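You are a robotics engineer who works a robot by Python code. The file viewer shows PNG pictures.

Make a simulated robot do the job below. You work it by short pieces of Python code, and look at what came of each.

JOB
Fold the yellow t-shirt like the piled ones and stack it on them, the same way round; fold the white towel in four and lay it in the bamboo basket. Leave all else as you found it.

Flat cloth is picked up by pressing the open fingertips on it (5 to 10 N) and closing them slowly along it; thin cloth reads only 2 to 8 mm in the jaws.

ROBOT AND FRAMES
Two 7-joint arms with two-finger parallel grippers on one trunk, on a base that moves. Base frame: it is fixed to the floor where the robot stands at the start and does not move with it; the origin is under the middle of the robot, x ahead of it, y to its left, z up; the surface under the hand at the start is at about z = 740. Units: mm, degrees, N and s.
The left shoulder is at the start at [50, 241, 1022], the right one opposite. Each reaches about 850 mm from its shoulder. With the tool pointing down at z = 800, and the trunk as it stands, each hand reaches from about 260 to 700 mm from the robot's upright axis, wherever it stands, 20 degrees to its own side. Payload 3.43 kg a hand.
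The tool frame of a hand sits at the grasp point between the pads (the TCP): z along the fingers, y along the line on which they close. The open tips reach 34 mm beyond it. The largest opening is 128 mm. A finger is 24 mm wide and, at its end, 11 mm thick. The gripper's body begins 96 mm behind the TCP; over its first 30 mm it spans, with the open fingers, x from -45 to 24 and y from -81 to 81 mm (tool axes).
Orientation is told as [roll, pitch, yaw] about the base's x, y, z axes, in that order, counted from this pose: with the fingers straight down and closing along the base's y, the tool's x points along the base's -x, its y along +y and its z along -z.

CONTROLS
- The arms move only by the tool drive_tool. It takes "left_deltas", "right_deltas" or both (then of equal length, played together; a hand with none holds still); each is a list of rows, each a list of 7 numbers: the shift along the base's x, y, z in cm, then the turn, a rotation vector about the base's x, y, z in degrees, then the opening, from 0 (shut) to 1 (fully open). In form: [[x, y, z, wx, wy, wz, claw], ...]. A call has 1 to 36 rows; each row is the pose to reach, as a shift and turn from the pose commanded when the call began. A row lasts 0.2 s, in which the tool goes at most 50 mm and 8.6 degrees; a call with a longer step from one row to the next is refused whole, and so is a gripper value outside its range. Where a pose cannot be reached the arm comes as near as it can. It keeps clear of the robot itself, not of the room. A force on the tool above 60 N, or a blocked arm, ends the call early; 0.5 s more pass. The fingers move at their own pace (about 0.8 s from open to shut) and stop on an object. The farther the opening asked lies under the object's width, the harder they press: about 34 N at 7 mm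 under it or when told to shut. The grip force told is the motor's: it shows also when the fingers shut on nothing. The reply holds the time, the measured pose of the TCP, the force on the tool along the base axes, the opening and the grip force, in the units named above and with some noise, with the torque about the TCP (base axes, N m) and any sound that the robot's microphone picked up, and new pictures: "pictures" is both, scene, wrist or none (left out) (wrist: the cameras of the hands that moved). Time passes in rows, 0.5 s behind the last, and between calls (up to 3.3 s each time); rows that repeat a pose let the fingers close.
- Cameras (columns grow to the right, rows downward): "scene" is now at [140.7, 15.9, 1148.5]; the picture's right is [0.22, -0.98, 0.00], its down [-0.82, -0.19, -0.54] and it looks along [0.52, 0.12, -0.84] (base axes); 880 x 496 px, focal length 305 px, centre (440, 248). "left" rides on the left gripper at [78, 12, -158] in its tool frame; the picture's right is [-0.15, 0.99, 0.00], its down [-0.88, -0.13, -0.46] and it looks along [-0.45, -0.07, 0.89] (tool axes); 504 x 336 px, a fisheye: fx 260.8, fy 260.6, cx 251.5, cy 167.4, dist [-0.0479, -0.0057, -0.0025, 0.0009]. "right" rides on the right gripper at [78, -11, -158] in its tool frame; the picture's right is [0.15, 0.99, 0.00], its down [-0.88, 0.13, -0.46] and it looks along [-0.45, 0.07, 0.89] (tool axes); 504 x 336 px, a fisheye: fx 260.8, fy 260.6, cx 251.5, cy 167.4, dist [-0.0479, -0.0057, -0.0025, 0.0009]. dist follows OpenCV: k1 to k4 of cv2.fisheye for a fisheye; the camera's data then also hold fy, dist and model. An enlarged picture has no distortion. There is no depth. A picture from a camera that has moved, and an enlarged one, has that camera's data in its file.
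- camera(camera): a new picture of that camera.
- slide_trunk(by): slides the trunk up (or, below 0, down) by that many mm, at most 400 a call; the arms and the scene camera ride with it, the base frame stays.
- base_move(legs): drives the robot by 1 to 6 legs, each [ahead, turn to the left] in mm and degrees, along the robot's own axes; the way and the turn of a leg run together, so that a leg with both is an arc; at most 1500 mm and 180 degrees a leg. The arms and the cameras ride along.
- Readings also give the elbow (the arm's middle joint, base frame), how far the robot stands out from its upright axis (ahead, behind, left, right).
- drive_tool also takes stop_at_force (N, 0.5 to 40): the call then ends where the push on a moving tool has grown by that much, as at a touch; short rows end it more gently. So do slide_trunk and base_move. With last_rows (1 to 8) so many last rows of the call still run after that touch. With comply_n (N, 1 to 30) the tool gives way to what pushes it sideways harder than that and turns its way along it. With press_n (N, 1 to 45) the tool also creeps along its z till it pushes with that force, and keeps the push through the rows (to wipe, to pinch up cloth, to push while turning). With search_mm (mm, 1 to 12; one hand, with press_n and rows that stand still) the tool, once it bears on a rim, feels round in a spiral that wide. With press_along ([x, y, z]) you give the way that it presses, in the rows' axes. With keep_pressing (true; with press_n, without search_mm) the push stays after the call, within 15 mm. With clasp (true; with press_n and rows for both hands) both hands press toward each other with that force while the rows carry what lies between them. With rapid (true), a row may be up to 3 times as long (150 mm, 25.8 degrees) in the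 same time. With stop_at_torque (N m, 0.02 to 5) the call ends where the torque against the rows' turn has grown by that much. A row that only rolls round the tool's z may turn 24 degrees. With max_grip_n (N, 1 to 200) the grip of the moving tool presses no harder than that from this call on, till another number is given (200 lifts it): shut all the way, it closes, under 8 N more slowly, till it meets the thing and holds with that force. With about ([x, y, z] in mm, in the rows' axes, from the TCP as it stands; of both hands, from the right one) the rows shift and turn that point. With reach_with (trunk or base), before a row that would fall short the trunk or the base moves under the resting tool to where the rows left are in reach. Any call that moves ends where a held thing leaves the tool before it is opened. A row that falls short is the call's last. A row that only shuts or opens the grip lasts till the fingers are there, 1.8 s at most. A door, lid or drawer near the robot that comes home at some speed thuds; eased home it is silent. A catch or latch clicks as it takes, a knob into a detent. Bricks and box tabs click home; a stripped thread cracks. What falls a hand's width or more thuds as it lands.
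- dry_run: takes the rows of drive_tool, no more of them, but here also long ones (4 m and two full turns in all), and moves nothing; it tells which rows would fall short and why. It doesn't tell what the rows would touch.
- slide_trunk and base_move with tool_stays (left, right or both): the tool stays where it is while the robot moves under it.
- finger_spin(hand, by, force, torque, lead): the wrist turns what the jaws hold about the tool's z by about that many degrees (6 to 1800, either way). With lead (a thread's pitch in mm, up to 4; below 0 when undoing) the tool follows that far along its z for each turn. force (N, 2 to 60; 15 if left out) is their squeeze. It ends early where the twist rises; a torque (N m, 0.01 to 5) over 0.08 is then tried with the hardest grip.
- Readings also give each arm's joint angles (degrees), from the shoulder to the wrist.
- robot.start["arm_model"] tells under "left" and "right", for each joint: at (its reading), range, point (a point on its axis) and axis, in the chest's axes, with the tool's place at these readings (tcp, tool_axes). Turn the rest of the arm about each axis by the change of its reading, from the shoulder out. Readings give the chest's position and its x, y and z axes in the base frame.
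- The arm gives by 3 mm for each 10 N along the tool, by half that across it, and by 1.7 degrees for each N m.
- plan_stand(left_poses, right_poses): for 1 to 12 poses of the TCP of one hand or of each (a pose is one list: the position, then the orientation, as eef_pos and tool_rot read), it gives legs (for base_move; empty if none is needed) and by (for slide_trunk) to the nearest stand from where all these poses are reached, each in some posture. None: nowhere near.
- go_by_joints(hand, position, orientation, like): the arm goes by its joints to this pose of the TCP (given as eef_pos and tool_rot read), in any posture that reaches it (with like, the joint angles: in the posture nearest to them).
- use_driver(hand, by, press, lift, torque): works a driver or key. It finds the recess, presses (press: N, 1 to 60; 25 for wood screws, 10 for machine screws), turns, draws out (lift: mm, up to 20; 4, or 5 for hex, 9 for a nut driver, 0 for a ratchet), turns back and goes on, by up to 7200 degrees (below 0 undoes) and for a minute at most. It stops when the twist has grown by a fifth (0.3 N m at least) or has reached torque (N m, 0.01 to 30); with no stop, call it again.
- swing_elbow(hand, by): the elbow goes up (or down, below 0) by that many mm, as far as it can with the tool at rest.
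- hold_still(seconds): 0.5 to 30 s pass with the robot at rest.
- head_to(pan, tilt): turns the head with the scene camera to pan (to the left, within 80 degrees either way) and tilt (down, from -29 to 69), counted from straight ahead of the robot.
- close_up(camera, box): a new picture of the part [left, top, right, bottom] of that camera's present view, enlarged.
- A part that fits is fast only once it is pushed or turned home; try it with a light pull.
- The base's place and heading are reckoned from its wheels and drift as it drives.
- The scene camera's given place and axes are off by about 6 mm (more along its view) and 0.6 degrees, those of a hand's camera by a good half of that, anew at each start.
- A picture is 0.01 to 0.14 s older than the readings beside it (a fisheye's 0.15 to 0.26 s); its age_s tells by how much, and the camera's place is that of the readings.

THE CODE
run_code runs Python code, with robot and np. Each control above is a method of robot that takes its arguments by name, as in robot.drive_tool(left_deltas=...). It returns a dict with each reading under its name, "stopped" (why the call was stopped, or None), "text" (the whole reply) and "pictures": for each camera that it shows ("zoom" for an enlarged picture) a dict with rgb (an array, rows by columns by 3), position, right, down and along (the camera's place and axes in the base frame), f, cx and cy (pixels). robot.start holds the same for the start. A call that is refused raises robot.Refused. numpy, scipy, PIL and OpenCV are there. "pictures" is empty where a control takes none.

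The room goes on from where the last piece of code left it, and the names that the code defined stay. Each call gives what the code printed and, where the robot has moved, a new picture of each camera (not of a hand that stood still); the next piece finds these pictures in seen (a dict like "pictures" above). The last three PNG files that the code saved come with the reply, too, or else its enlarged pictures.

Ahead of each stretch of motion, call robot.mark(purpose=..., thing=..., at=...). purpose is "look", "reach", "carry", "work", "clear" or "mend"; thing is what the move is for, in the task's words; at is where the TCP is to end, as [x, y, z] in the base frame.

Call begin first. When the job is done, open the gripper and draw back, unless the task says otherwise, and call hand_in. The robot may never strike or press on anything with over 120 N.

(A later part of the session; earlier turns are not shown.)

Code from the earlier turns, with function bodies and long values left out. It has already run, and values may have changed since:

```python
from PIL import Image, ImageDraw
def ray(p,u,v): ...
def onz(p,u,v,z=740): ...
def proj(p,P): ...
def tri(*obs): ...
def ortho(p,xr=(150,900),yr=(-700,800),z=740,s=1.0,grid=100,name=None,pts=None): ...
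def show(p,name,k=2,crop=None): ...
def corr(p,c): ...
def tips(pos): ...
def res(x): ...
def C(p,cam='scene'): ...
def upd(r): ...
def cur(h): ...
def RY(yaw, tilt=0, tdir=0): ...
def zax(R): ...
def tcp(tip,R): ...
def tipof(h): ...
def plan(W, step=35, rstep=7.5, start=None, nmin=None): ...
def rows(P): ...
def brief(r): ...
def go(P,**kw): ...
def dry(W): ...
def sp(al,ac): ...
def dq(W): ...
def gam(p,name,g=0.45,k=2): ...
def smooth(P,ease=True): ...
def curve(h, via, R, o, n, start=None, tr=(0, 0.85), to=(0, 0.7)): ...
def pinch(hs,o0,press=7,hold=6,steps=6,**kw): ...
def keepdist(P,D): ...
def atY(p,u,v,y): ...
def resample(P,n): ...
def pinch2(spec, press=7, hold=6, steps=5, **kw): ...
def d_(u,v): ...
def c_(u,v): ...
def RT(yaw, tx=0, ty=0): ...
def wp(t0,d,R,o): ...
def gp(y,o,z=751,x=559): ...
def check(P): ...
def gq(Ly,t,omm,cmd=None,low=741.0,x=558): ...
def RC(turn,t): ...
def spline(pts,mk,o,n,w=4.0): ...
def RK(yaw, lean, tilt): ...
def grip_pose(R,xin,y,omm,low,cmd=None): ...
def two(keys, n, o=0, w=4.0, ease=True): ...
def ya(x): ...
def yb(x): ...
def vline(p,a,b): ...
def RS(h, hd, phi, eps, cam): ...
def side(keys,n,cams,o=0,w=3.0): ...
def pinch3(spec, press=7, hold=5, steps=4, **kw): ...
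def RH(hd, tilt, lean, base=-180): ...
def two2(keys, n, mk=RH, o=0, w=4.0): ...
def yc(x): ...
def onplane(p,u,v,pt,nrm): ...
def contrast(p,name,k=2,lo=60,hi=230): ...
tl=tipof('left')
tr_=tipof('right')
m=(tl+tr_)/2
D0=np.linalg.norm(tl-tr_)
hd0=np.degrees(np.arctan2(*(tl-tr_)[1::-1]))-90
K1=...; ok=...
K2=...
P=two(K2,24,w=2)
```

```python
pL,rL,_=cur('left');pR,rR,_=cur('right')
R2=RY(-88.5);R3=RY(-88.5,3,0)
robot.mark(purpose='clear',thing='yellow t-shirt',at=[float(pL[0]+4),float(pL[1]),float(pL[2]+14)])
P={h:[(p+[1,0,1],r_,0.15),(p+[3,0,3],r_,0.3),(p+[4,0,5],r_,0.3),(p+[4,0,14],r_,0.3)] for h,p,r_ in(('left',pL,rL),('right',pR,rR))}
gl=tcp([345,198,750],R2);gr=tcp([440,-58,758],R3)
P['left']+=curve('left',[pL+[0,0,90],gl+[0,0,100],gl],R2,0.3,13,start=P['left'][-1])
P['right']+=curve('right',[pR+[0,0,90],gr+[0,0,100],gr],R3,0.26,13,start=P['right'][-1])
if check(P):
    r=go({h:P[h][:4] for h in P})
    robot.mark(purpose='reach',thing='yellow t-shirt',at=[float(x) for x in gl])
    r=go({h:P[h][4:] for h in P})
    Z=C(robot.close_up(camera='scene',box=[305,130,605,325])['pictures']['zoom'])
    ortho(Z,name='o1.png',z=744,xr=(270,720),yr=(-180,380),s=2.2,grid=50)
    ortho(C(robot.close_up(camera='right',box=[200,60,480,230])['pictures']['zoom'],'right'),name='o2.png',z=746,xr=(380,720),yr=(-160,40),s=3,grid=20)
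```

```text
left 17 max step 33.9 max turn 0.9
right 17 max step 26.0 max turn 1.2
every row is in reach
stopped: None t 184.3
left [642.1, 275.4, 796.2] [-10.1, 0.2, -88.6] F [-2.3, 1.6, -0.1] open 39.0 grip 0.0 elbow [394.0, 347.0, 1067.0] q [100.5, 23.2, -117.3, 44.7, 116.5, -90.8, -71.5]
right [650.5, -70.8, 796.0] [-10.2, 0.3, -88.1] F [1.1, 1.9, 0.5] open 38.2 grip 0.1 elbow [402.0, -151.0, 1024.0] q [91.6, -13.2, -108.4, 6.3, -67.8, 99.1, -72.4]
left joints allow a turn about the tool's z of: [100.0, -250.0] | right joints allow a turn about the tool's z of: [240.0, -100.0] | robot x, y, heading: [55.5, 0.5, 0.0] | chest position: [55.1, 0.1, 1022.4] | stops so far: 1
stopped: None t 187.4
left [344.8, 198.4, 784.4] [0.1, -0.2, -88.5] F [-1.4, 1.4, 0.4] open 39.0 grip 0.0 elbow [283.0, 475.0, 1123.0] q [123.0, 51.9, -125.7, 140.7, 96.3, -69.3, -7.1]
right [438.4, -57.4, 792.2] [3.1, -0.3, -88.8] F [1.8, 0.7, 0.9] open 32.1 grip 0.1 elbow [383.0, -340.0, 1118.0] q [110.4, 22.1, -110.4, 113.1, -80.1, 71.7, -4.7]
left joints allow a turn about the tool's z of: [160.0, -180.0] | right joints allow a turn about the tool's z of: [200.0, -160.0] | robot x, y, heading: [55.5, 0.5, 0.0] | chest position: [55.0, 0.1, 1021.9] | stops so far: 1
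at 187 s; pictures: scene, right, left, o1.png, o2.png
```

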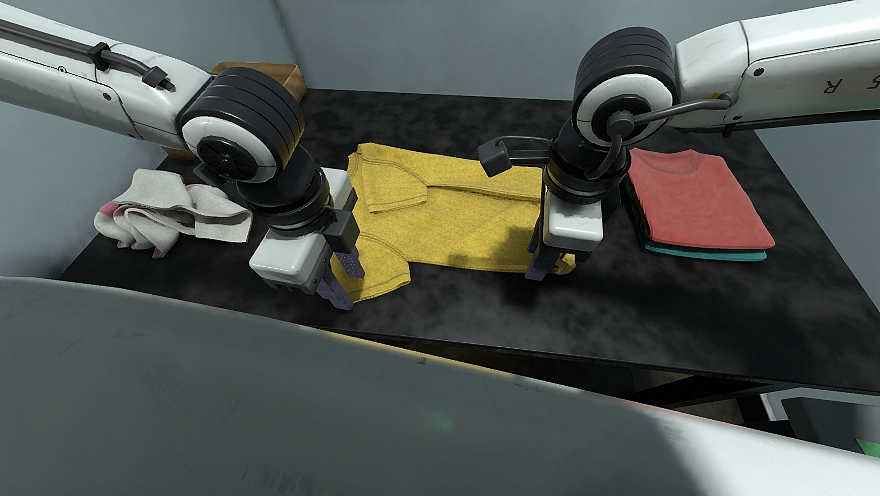

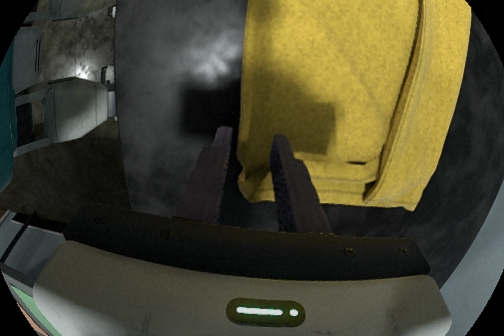

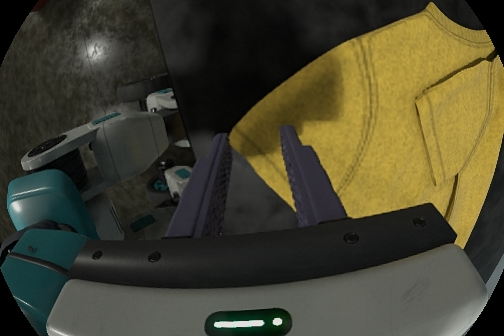

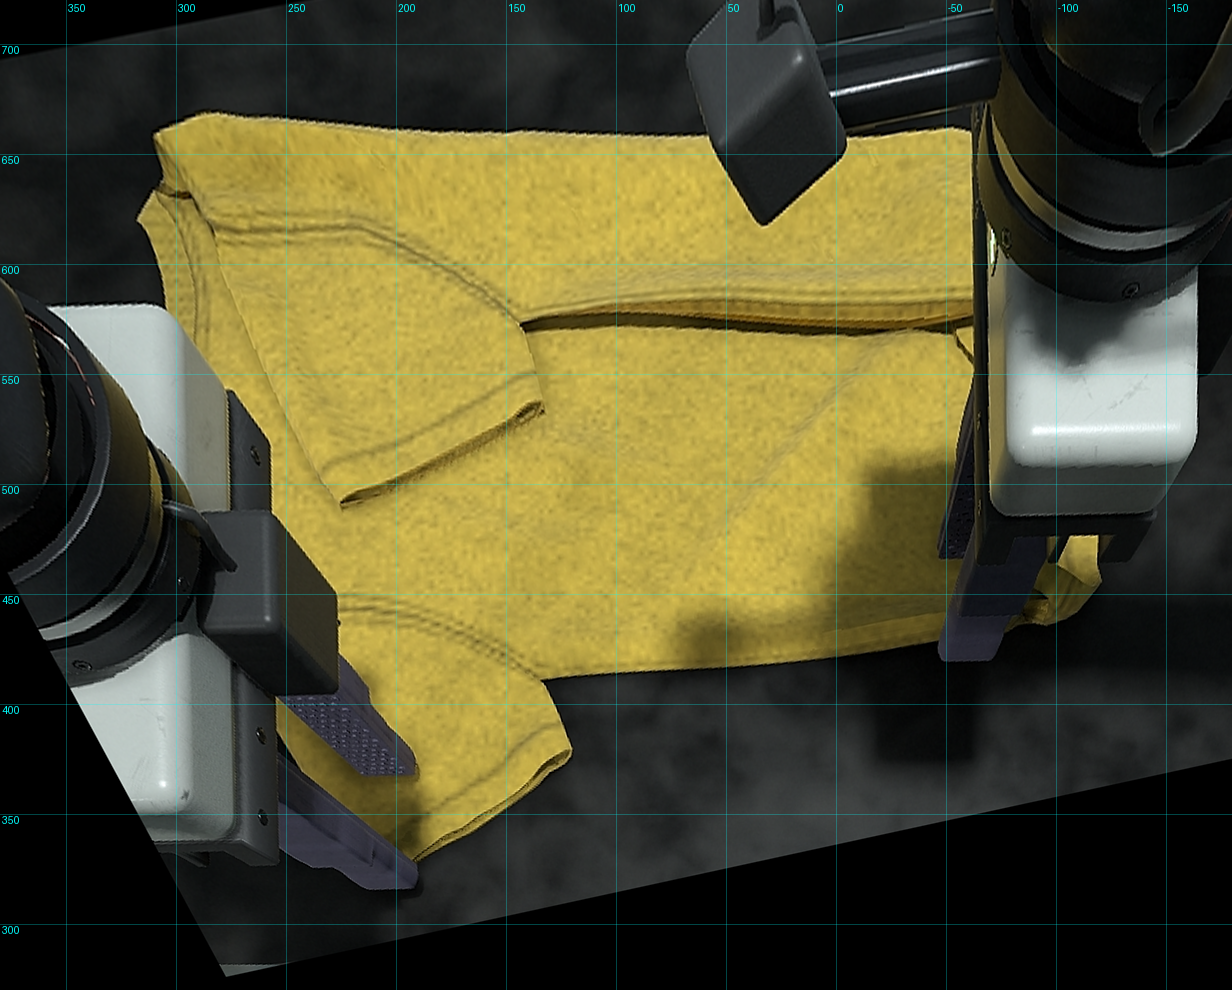

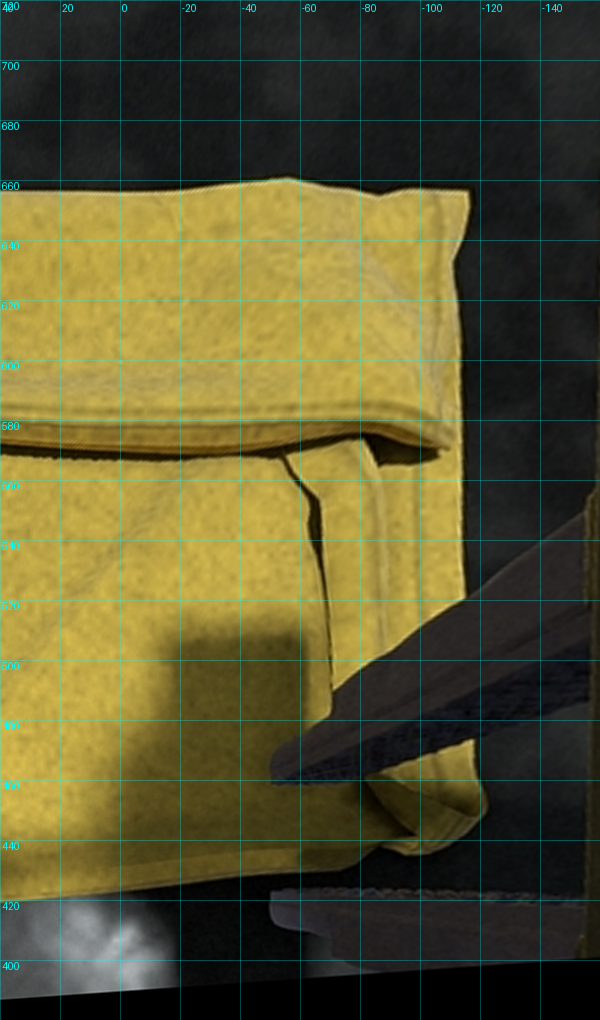

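```python
def pinch4(spec,press=8,hold=6,steps=5,**kw):
    # spec: hand -> (opening, first shift, unit vector toward the finger that stays)
    a={}
    for h,(o0,sh,u) in spec.items():
        os_=[o0]*hold+list(np.linspace(o0,0.11,steps+1)[1:])+[0,0,0];L=[]
        for i,o in enumerate(os_):
            oo=max(os_[max(i-1,0)]*128,4)
            d=np.array(sh,float)*min(1,(i+1)/2)+np.array(u,float)*(o0*128-oo)/2
            L.append([*(d/10).tolist(),0,0,0,float(o)])
        a[h+'_deltas']=L
    r=upd(robot.drive_tool(**a,press_n=press,**kw));brief(r);return r
robot.mark(purpose='reach',thing='yellow t-shirt',at=[369.,199.,776.])
r=pinch4({'left':(0.30,(6,1,-3),(1,0,0)),'right':(0.25,(3,0,-10),(1,0,0))},press=9,hold=7)
Z=C(robot.close_up(camera='scene',box=[305,130,605,325])['pictures']['zoom'])
ortho(Z,name='o1.png',z=744,xr=(270,720),yr=(-180,380),s=2.2,grid=50)
```

```text
stopped: None t 190.9
left [367.3, 198.8, 776.4] [0.1, -0.3, -88.6] F [-6.6, 0.9, 8.8] open 3.6 grip 33.2 elbow [291.0, 471.0, 1118.0] q [120.4, 50.7, -125.7, 135.9, 95.7, -68.7, -10.4]
right [455.3, -57.8, 775.7] [2.9, 0.1, -88.8] F [-2.0, 0.3, 8.2] open 2.7 grip 33.9 elbow [388.0, -338.0, 1105.0] q [107.7, 21.7, -111.5, 109.3, -81.7, 70.6, -7.6]
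left joints allow a turn about the tool's z of: [160.0, -180.0] | right joints allow a turn about the tool's z of: [200.0, -160.0] | robot x, y, heading: [55.5, 0.5, 0.0] | chest position: [54.1, -0.1, 1021.9] | stops so far: 1
at 191 s; pictures: scene, right, left, o1.png
```

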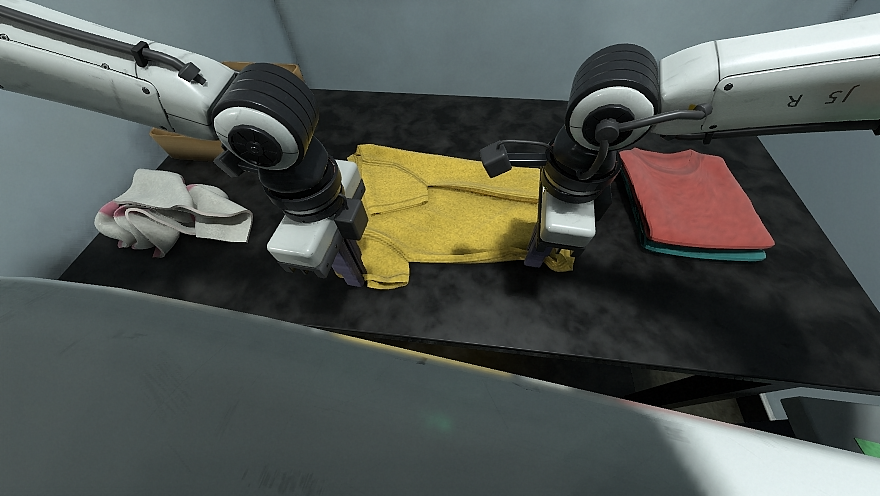

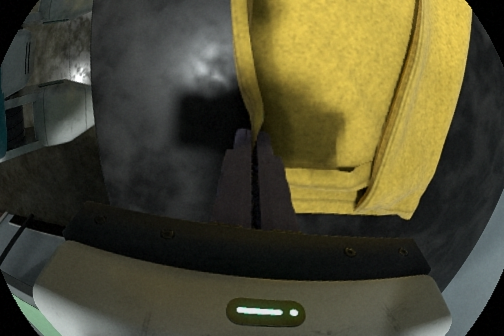

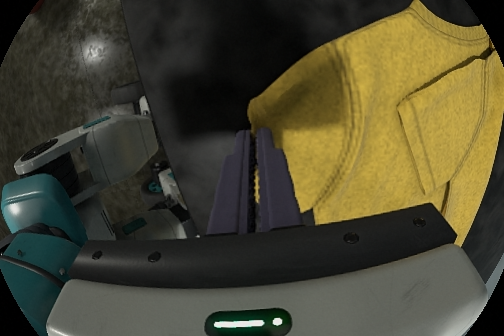

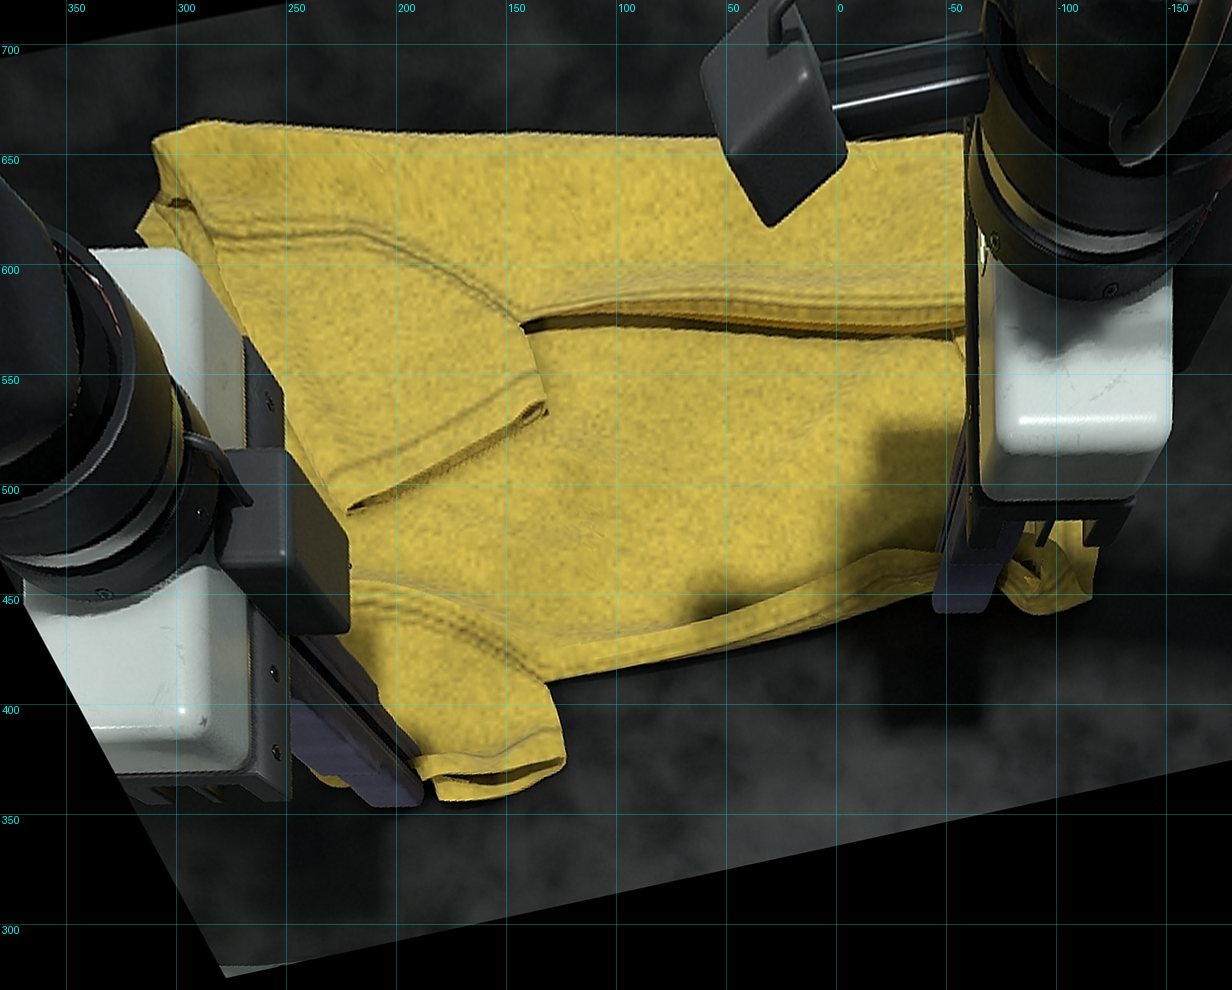

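```python
tl=tipof('left');tr_=tipof('right')
P={'left':[],'right':[]};n=15
for k in range(1,n+1):
    t=k/n;e=0.6*t+0.4*(3*t*t-2*t**3);a=np.pi*e
    for h,t0,x1,z1,H,t_0,tilt in(('left',tl,583,760,86,0,22),('right',tr_,509,757,20,-3,26)):
        x=t0[0]+(x1-t0[0])*(1-np.cos(a))/2;z=t0[2]+(z1-t0[2])*e+H*np.sin(a)
        y=t0[1]+(3*e if h=='left' else 0)
        R=RY(-88.5,t_0+(tilt-t_0)*np.clip((e-0.15)/0.85,0,1),180)
        P[h].append((tcp([x,y,z],R),R,0))
if check(P):
    robot.mark(purpose='work',thing='yellow t-shirt',at=[float(x) for x in P['left'][-1][0]])
    r=go(P)
    Z=C(robot.close_up(camera='scene',box=[305,130,605,300])['pictures']['zoom'])
    ortho(Z,name='o1.png',z=750,xr=(420,720),yr=(-160,350),s=2.6,grid=50)
```

```text
left 15 max step 28.2 max turn 2.1
right 15 max step 8.2 max turn 2.7
every row is in reach
stopped: None t 194.5
left [596.3, 201.6, 788.5] [-21.8, 1.0, -88.7] F [-2.2, 2.0, 0.1] open 3.4 grip 34.1 elbow [407.0, 305.0, 1056.0] q [98.3, 15.2, -117.1, 43.8, 122.4, -99.3, -64.3]
right [524.5, -57.7, 784.6] [-25.8, 0.5, -88.5] F [0.4, 1.8, 2.0] open 2.7 grip 34.1 elbow [414.0, -263.0, 1045.0] q [95.4, 7.6, -106.3, 57.3, -58.1, 97.7, -44.2]
left joints allow a turn about the tool's z of: [110.0, -240.0] | right joints allow a turn about the tool's z of: [230.0, -130.0] | robot x, y, heading: [55.5, 0.5, 0.0] | chest position: [55.0, 0.1, 1021.6] | stops so far: 1
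at 195 s; pictures: scene, right, left, o1.png
```

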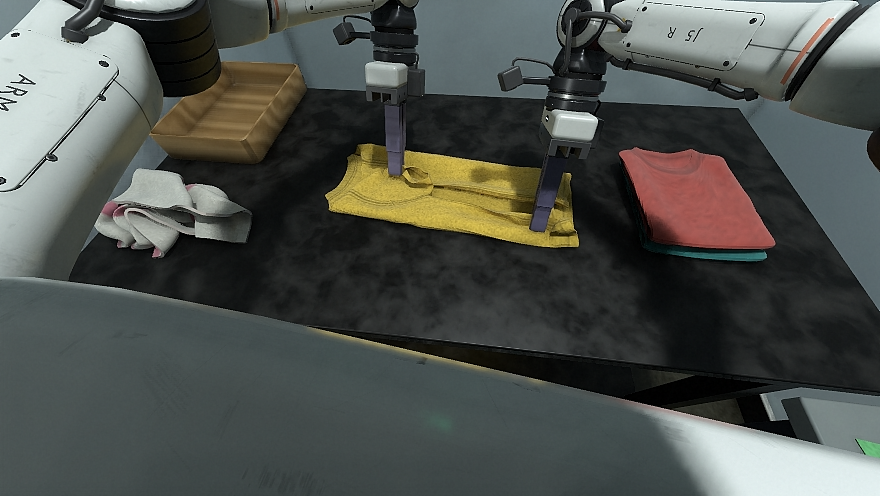

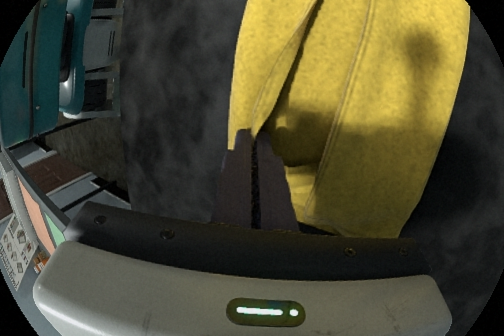

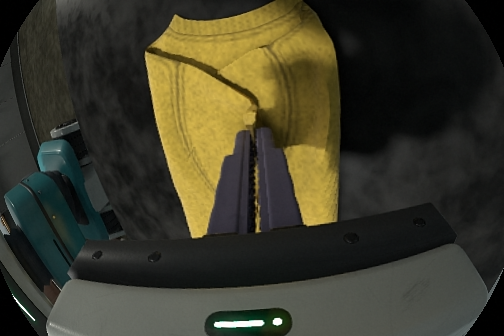

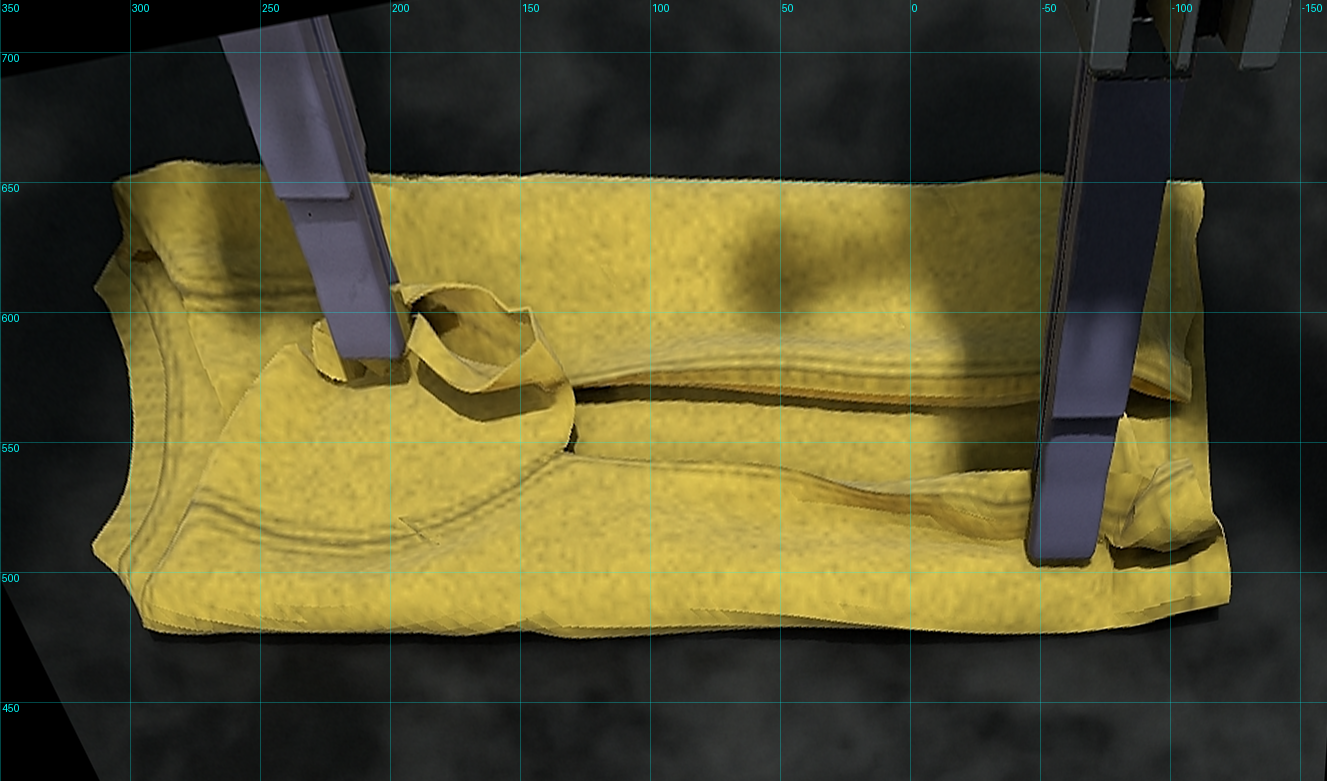

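```python
tl=tipof('left');tr_=tipof('right');print(tl,tr_)
def rt(t): return RY(-88.5,t,180)
P={'left':[wp(tl,(2,0,2),rt(21),0.12),wp(tl,(6,0,4),rt(18),0.2),wp(tl,(12,0,4),rt(14),0.2),wp(tl,(24,0,3),rt(10),0.2),wp(tl,(36,0,4),rt(6),0.2),wp(tl,(42,0,18),rt(2),0.2)],
   'right':[wp(tr_,(2,0,2),rt(24),0.12),wp(tr_,(5,0,4),rt(20),0.18),wp(tr_,(10,0,5),rt(15),0.18),wp(tr_,(18,0,5),rt(10),0.18),wp(tr_,(26,0,7),rt(5),0.18),wp(tr_,(28,0,22),rt(0),0.18)]}
Ra=RT(-180,10);Rb=RT(0,17)
gl=tcp([630,-82,772],Ra);gr=tcp([505,-89,778],Rb)
P['left']+=curve('left',[P['left'][-1][0]+[0,0,60],gl+[-5,30,70],gl],Ra,0.31,15,start=P['left'][-1],tr=(0,0.85))
P['right']+=curve('right',[P['right'][-1][0]+[0,0,30],gr+[-15,-5,40],gr],Rb,0.31,15,start=P['right'][-1],tr=(0,0.82))
if check(P):
    robot.mark(purpose='clear',thing='yellow t-shirt',at=[float(x) for x in P['left'][5][0]])
    r=go({h:P[h][:6] for h in P})
    robot.mark(purpose='reach',thing='yellow t-shirt',at=[float(x) for x in gl])
    r=go({h:P[h][6:] for h in P})
    Z=C(robot.close_up(camera='scene',box=[305,130,605,300])['pictures']['zoom'])
    ortho(Z,name='o1.png',z=750,xr=(420,720),yr=(-160,350),s=2.6,grid=50)
    ortho(C(robot.close_up(camera='right',box=[170,80,400,230])['pictures']['zoom'],'right'),name='o2.png',z=750,xr=(460,620),yr=(-150,20),s=5,grid=20)
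    ortho(C(robot.close_up(camera='left',box=[110,70,340,240])['pictures']['zoom'],'left'),name='o3.png',z=750,xr=(520,680),yr=(-150,20),s=5,grid=20)
```

```text
[583.7 201.9 756.9] [509.7 -57.8 754. ]
left 21 max step 25.8 max turn 7.2
right 21 max step 15.2 max turn 7.3
every row is in reach
stopped: None t 197.4
left [627.0, 201.4, 808.2] [-2.2, 0.1, -88.2] F [-1.0, 2.7, 0.7] open 25.5 grip 0.0 elbow [383.0, 356.0, 1098.0] q [107.2, 24.9, -118.3, 66.2, 114.3, -79.9, -53.4]
right [538.0, -58.2, 809.4] [-0.1, -0.1, -88.3] F [1.8, 0.2, 0.4] open 22.6 grip 0.1 elbow [395.0, -316.0, 1104.0] q [107.2, 17.4, -109.3, 86.8, -72.5, 77.6, -27.0]
left joints allow a turn about the tool's z of: [120.0, -230.0] | right joints allow a turn about the tool's z of: [220.0, -140.0] | robot x, y, heading: [55.5, 0.5, 0.0] | chest position: [55.2, 0.1, 1021.9] | stops so far: 1
stopped: None t 200.9
left [623.5, -81.4, 806.3] [-0.1, 9.8, 179.7] F [-1.5, 2.2, 2.4] open 39.5 grip 0.1 elbow [399.0, 154.0, 1071.0] q [100.6, -12.9, -109.0, 45.9, 104.2, -77.0, -123.3]
right [494.7, -89.0, 810.5] [0.0, -16.8, 0.0] F [1.0, -0.4, 1.8] open 40.1 grip 0.0 elbow [371.0, -374.0, 1114.0] q [110.4, 28.8, -109.5, 116.3, -95.1, 72.8, -92.3]
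left joints allow a turn about the tool's z of: [50.0, -270.0] | right joints allow a turn about the tool's z of: [260.0, -80.0] | robot x, y, heading: [55.5, 0.5, 0.0] | chest position: [54.9, 0.1, 1022.5] | stops so far: 1
at 201 s; pictures: scene, right, left, o1.png, o2.png, o3.png
```

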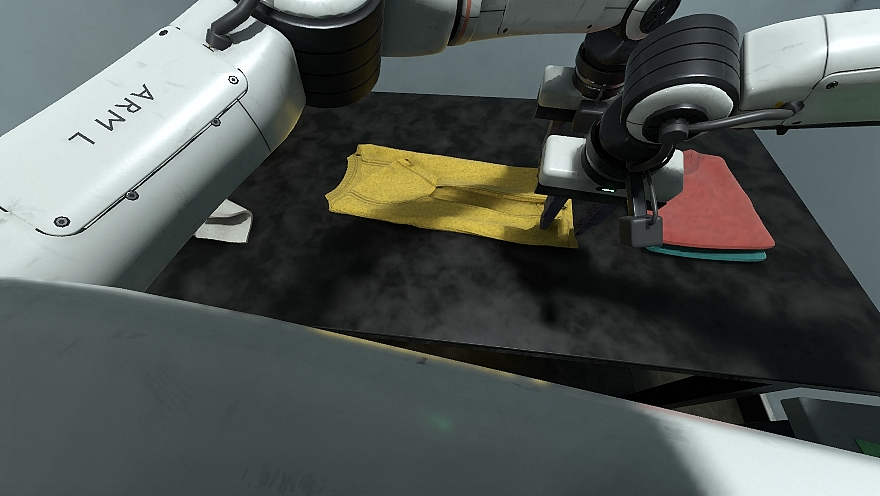

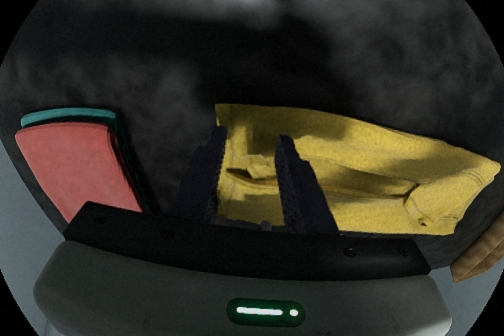

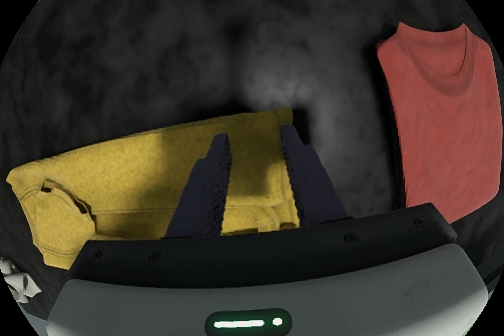

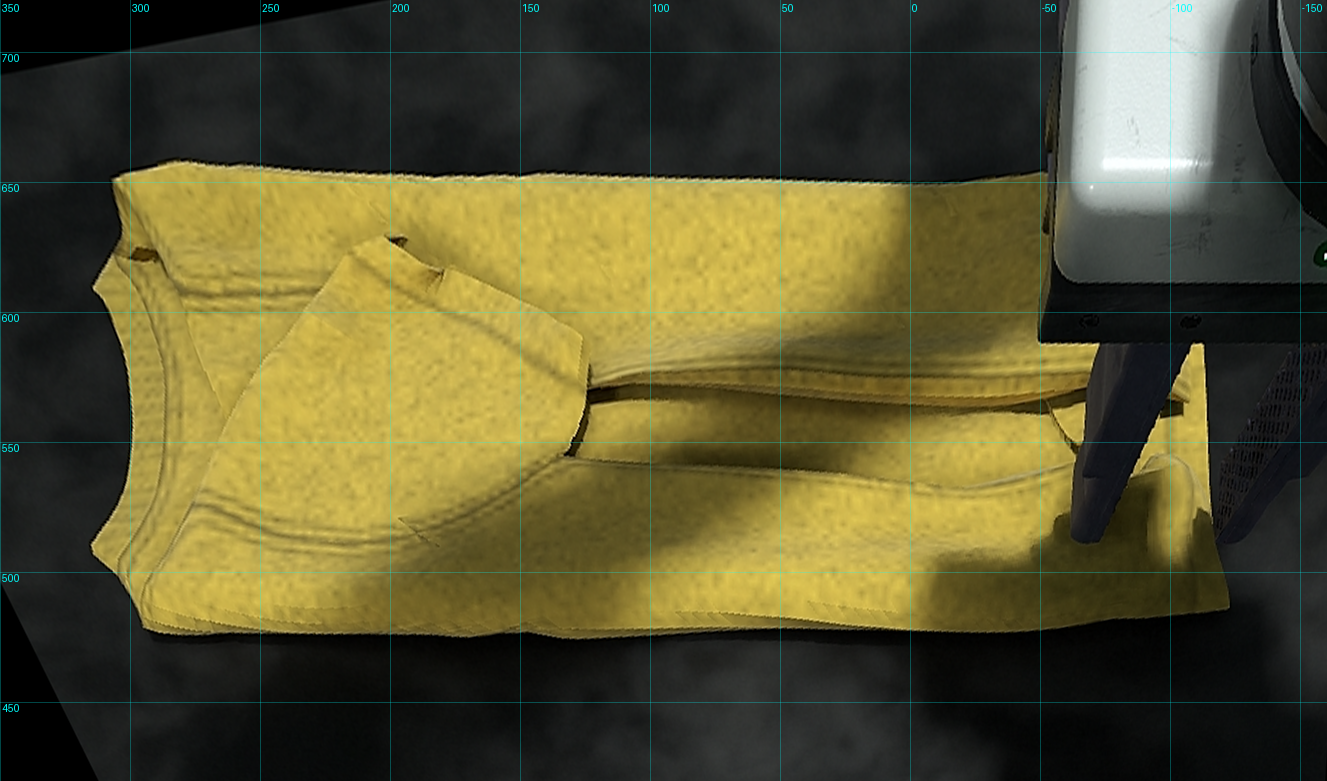

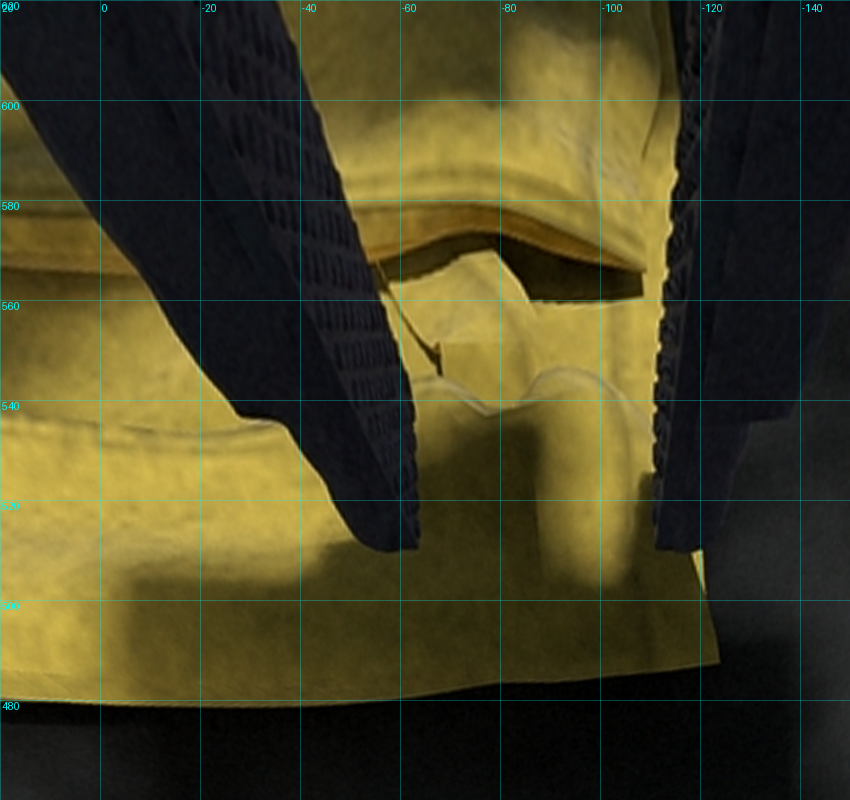

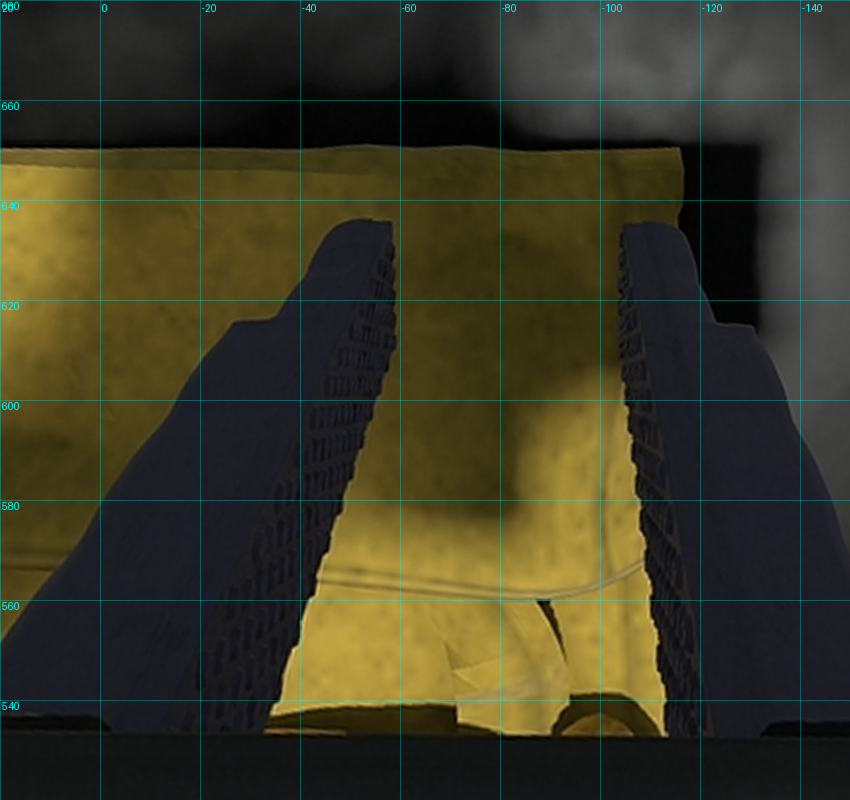

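```python
robot.mark(purpose='reach',thing='yellow t-shirt',at=[626.,-78.,779.])
r=pinch4({'left':(0.29,(0,-12,-17),(0,1,0)),'right':(0.29,(-2,-9,-21),(0,1,0))},press=9,hold=8)
```

```text
stopped: None t 205.0
left [625.7, -78.3, 780.5] [0.4, 9.8, 179.8] F [-3.2, 0.1, 8.4] open 4.6 grip 4.2 elbow [402.0, 157.0, 1055.0] q [97.5, -12.2, -109.2, 46.1, 101.8, -74.8, -123.1]
right [498.2, -81.9, 779.2] [0.1, -17.3, -0.2] F [1.6, -3.5, 9.6] open 6.5 grip 12.9 elbow [381.0, -364.0, 1096.0] q [106.4, 26.8, -111.3, 115.1, -100.2, 70.7, -89.7]
left joints allow a turn about the tool's z of: [50.0, -300.0] | right joints allow a turn about the tool's z of: [270.0, -80.0] | robot x, y, heading: [55.5, 0.4, 0.0] | chest position: [54.1, -0.0, 1022.5] | stops so far: 1
at 205 s; pictures: scene, right, left
```

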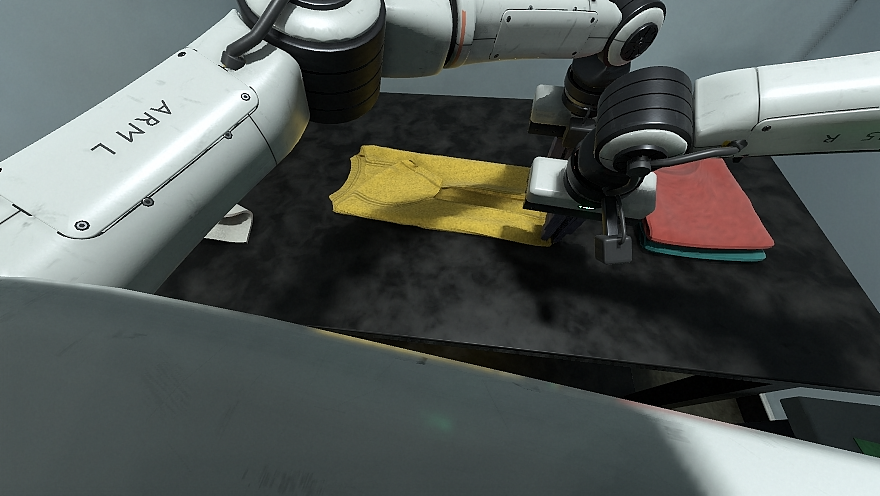

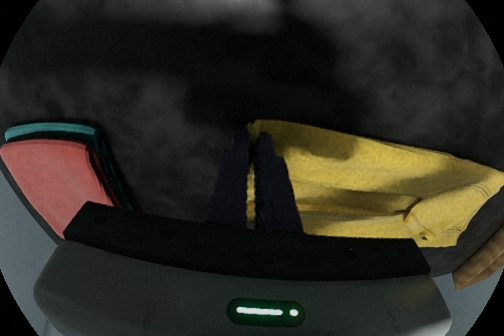

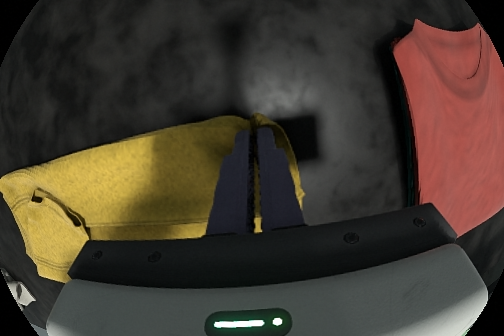

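```python
pL,rL,_=cur('left');pR,rR,_=cur('right')
Ra=RT(-180,6,-22);Rb=RT(0,12,-5)
gl=tcp([632,-160,818],Ra);gr=tcp([505,-164,818],Rb)
P={'left':curve('left',[pL+[0,0,42],gl],Ra,0,9,start=(pL,rL,0),tr=(0.1,1)),'right':curve('right',[pR+[-3,0,42],gr],Rb,0,9,start=(pR,rR,0),tr=(0.1,1))}
if check(P):
    robot.mark(purpose='work',thing='yellow t-shirt',at=[float(x) for x in gl])
    r=go(P)
    Z=C(robot.close_up(camera='scene',box=[340,130,640,300])['pictures']['zoom'])
    ortho(Z,name='o1.png',z=746,xr=(400,720),yr=(-230,330),s=2.2,grid=50)
```

```text
left 9 max step 14.1 max turn 2.7
right 9 max step 15.4 max turn 0.9
every row is in reach
stopped: None t 207.3
left [628.7, -145.8, 845.1] [21.6, 5.8, -177.5] F [-1.2, 0.9, 1.3] open 2.7 grip 34.0 elbow [404.0, 165.0, 1060.0] q [97.7, -10.5, -97.3, 42.3, 109.9, -69.1, -127.9]
right [497.1, -159.9, 846.8] [-5.1, -11.6, 0.8] F [2.0, 1.4, 1.2] open 6.3 grip 12.4 elbow [340.0, -416.0, 1126.0] q [115.2, 37.7, -108.8, 114.6, -85.8, 80.9, -106.0]
left joints allow a turn about the tool's z of: [40.0, -310.0] | right joints allow a turn about the tool's z of: [280.0, -60.0] | robot x, y, heading: [55.5, 0.5, 0.0] | chest position: [55.1, 0.2, 1022.5] | stops so far: 1
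at 207 s; pictures: scene, right, left, o1.png
```

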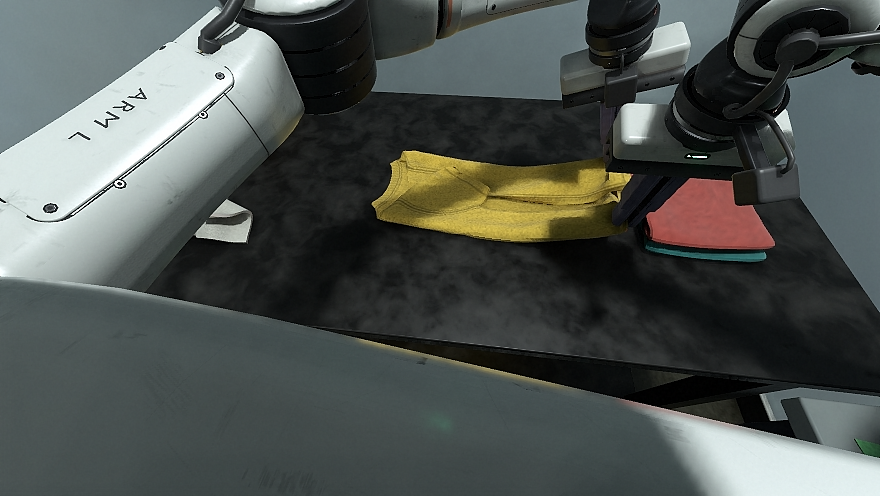

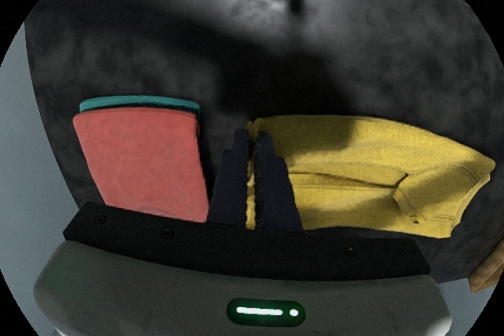

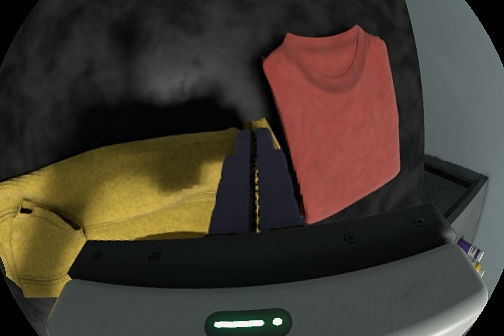

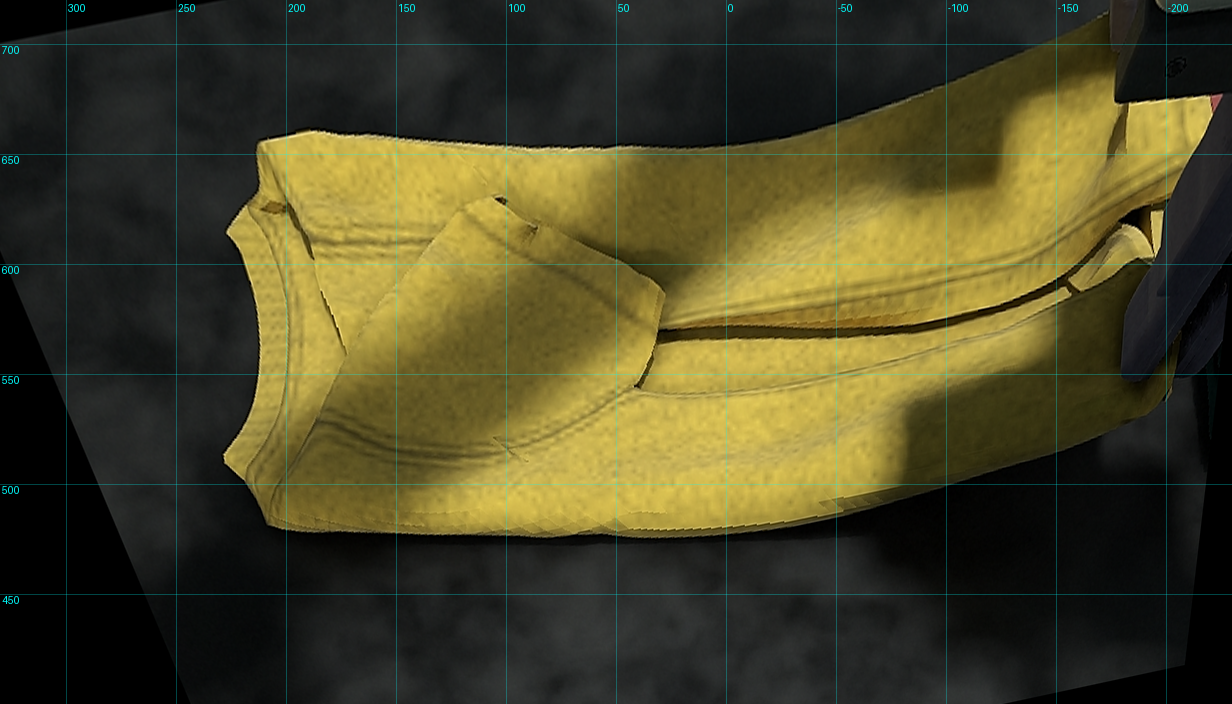

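```python
tl=tipof('left');tr_=tipof('right');print(tl,tr_)
P={'left':[],'right':[]};n=17
a0=np.arcsin((tl[2]-750)/142.)
for k in range(1,n+1):
    t=k/n;e=0.6*t+0.4*(3*t*t-2*t**3);a1=np.pi-np.arcsin(16/142.);a=a0+(a1-a0)*e
    f=(np.cos(a0)-np.cos(a))/(np.cos(a0)-np.cos(a1));z=750+142*np.sin(a)
    Ra=RT(-180,6-6*e,-22-2*e);Rb=RT(0,12,-5+14*e)
    P['left'].append((tcp([tl[0]+(633-tl[0])*f,tl[1]+(173-tl[1])*f,z],Ra),Ra,0))
    P['right'].append((tcp([tr_[0]+(504-tr_[0])*f,tr_[1]+(169-tr_[1])*f,z],Rb),Rb,0))
if check(P):
    robot.mark(purpose='work',thing='yellow t-shirt',at=[float(x) for x in P['left'][-1][0]])
    r=go(P)
    Z=C(robot.close_up(camera='scene',box=[330,130,550,270])['pictures']['zoom'])
    Image.fromarray(Z['rgb']).save('a.png')
    ortho(C(robot.camera(camera='left')['pictures']['left'],'left'),name='o1.png',z=756,xr=(420,720),yr=(-40,280),s=2.5,grid=50)
    ortho(C(robot.camera(camera='right')['pictures']['right'],'right'),name='o2.png',z=756,xr=(420,720),yr=(-40,280),s=2.5,grid=50)
```

```text
[ 632.4 -158.2  813.6] [ 504.  -162.8  813.6]
left 17 max step 31.6 max turn 0.8
right 17 max step 31.0 max turn 1.0
every row is in reach
stopped: None t 211.1
left [633.5, 187.5, 796.4] [24.0, -0.1, 179.6] F [-2.9, 2.9, 2.5] open 2.7 grip 34.2 elbow [364.0, 413.0, 1026.0] q [91.3, 37.3, -94.2, 66.7, 113.9, -76.2, -154.2]
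right [497.1, 162.9, 798.7] [9.5, -12.1, -1.9] F [1.7, 1.1, 2.7] open 6.3 grip 12.8 elbow [399.0, -165.0, 1088.0] q [103.8, -10.7, -104.5, 77.3, -84.8, 66.8, -91.1]
left joints allow a turn about the tool's z of: [20.0, -340.0] | right joints allow a turn about the tool's z of: [260.0, -80.0] | robot x, y, heading: [55.5, 0.5, 0.0] | chest position: [55.1, 0.0, 1021.3] | stops so far: 1
at 211 s; pictures: scene, right, left, a.png, o1.png, o2.png
```

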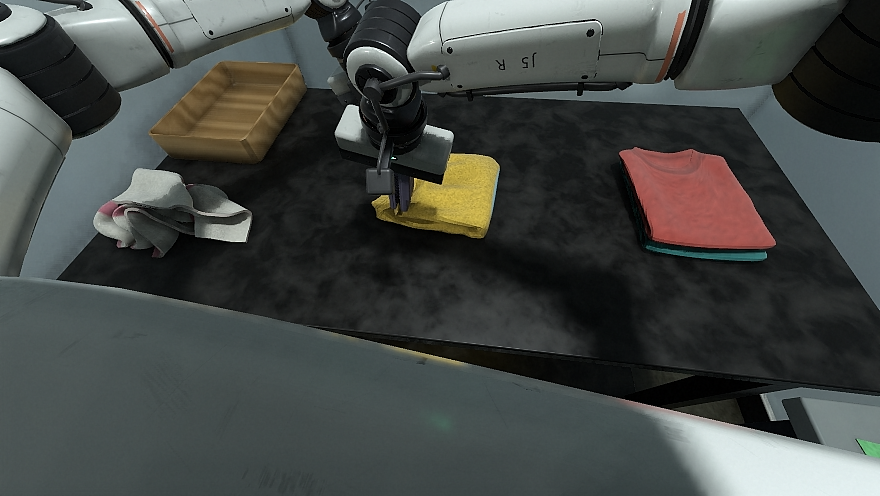

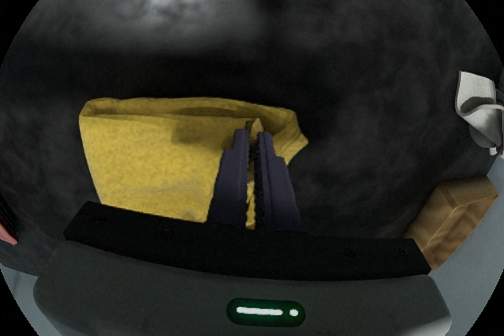

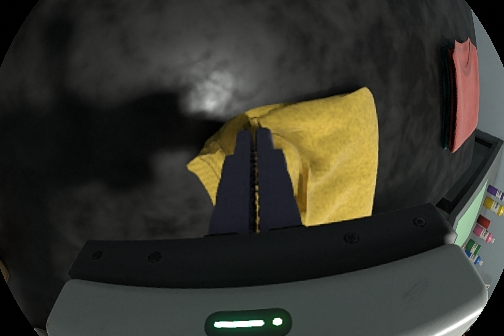

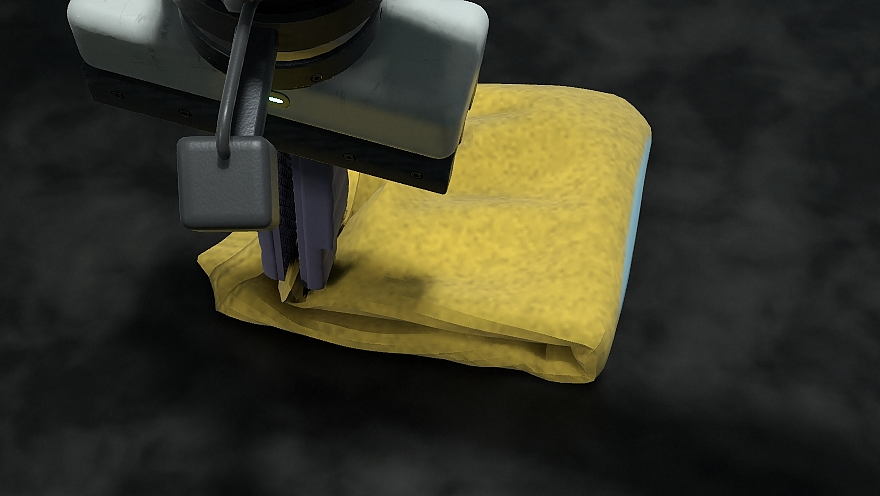

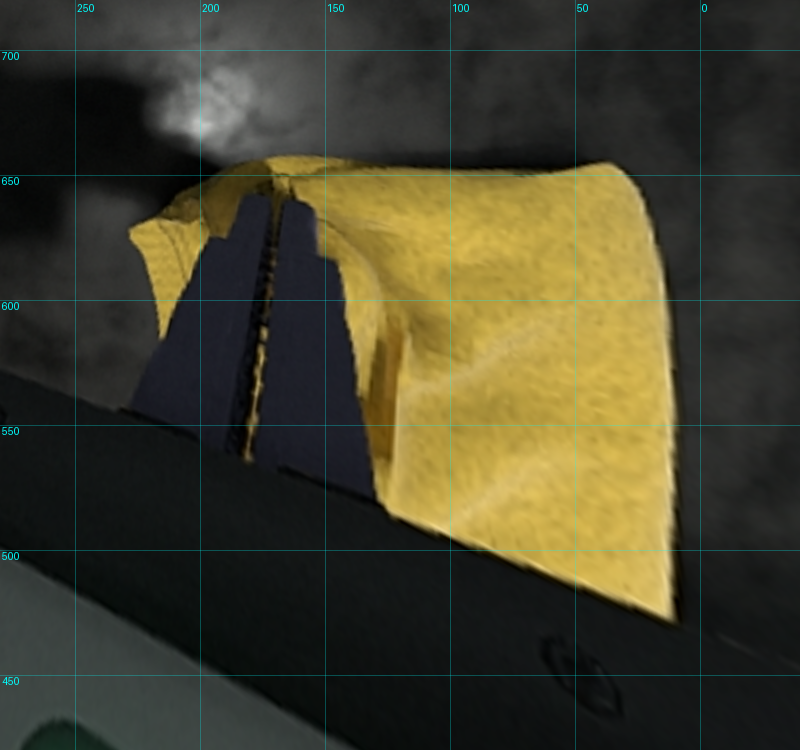

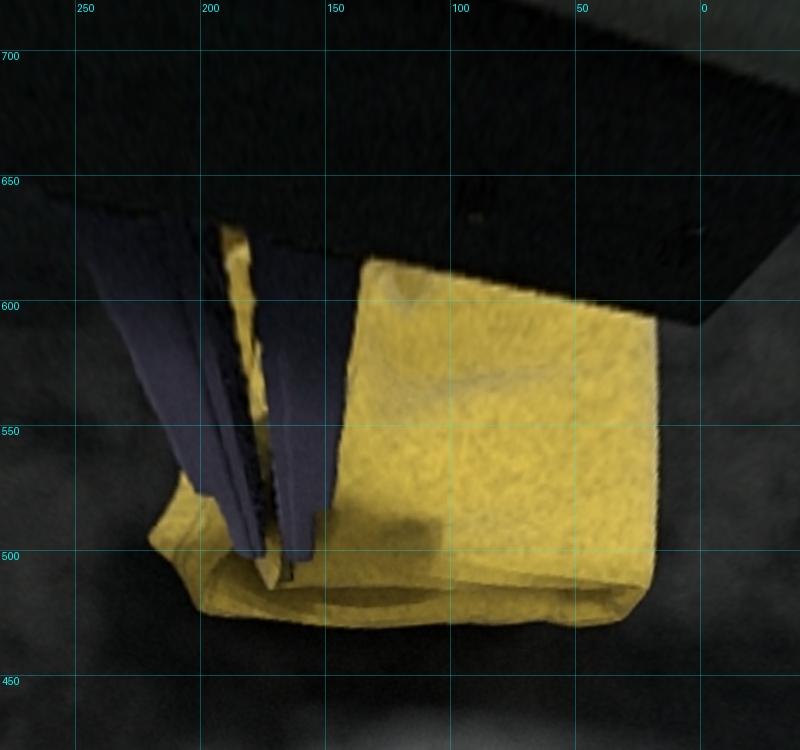

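```python
r=robot.camera(camera='scene'); ps=C(r['pictures']['scene'])
show(ps,'s.png',2)
rl=robot.camera(camera='left'); pl=rl['pictures']['left']; show(pl,'l.png',2)
rr=robot.camera(camera='right'); pr=rr['pictures']['right']; show(pr,'r.png',2)
print(rr['text'])
```

```text
taken
at 211 s; pictures: s.png, l.png, r.png
```

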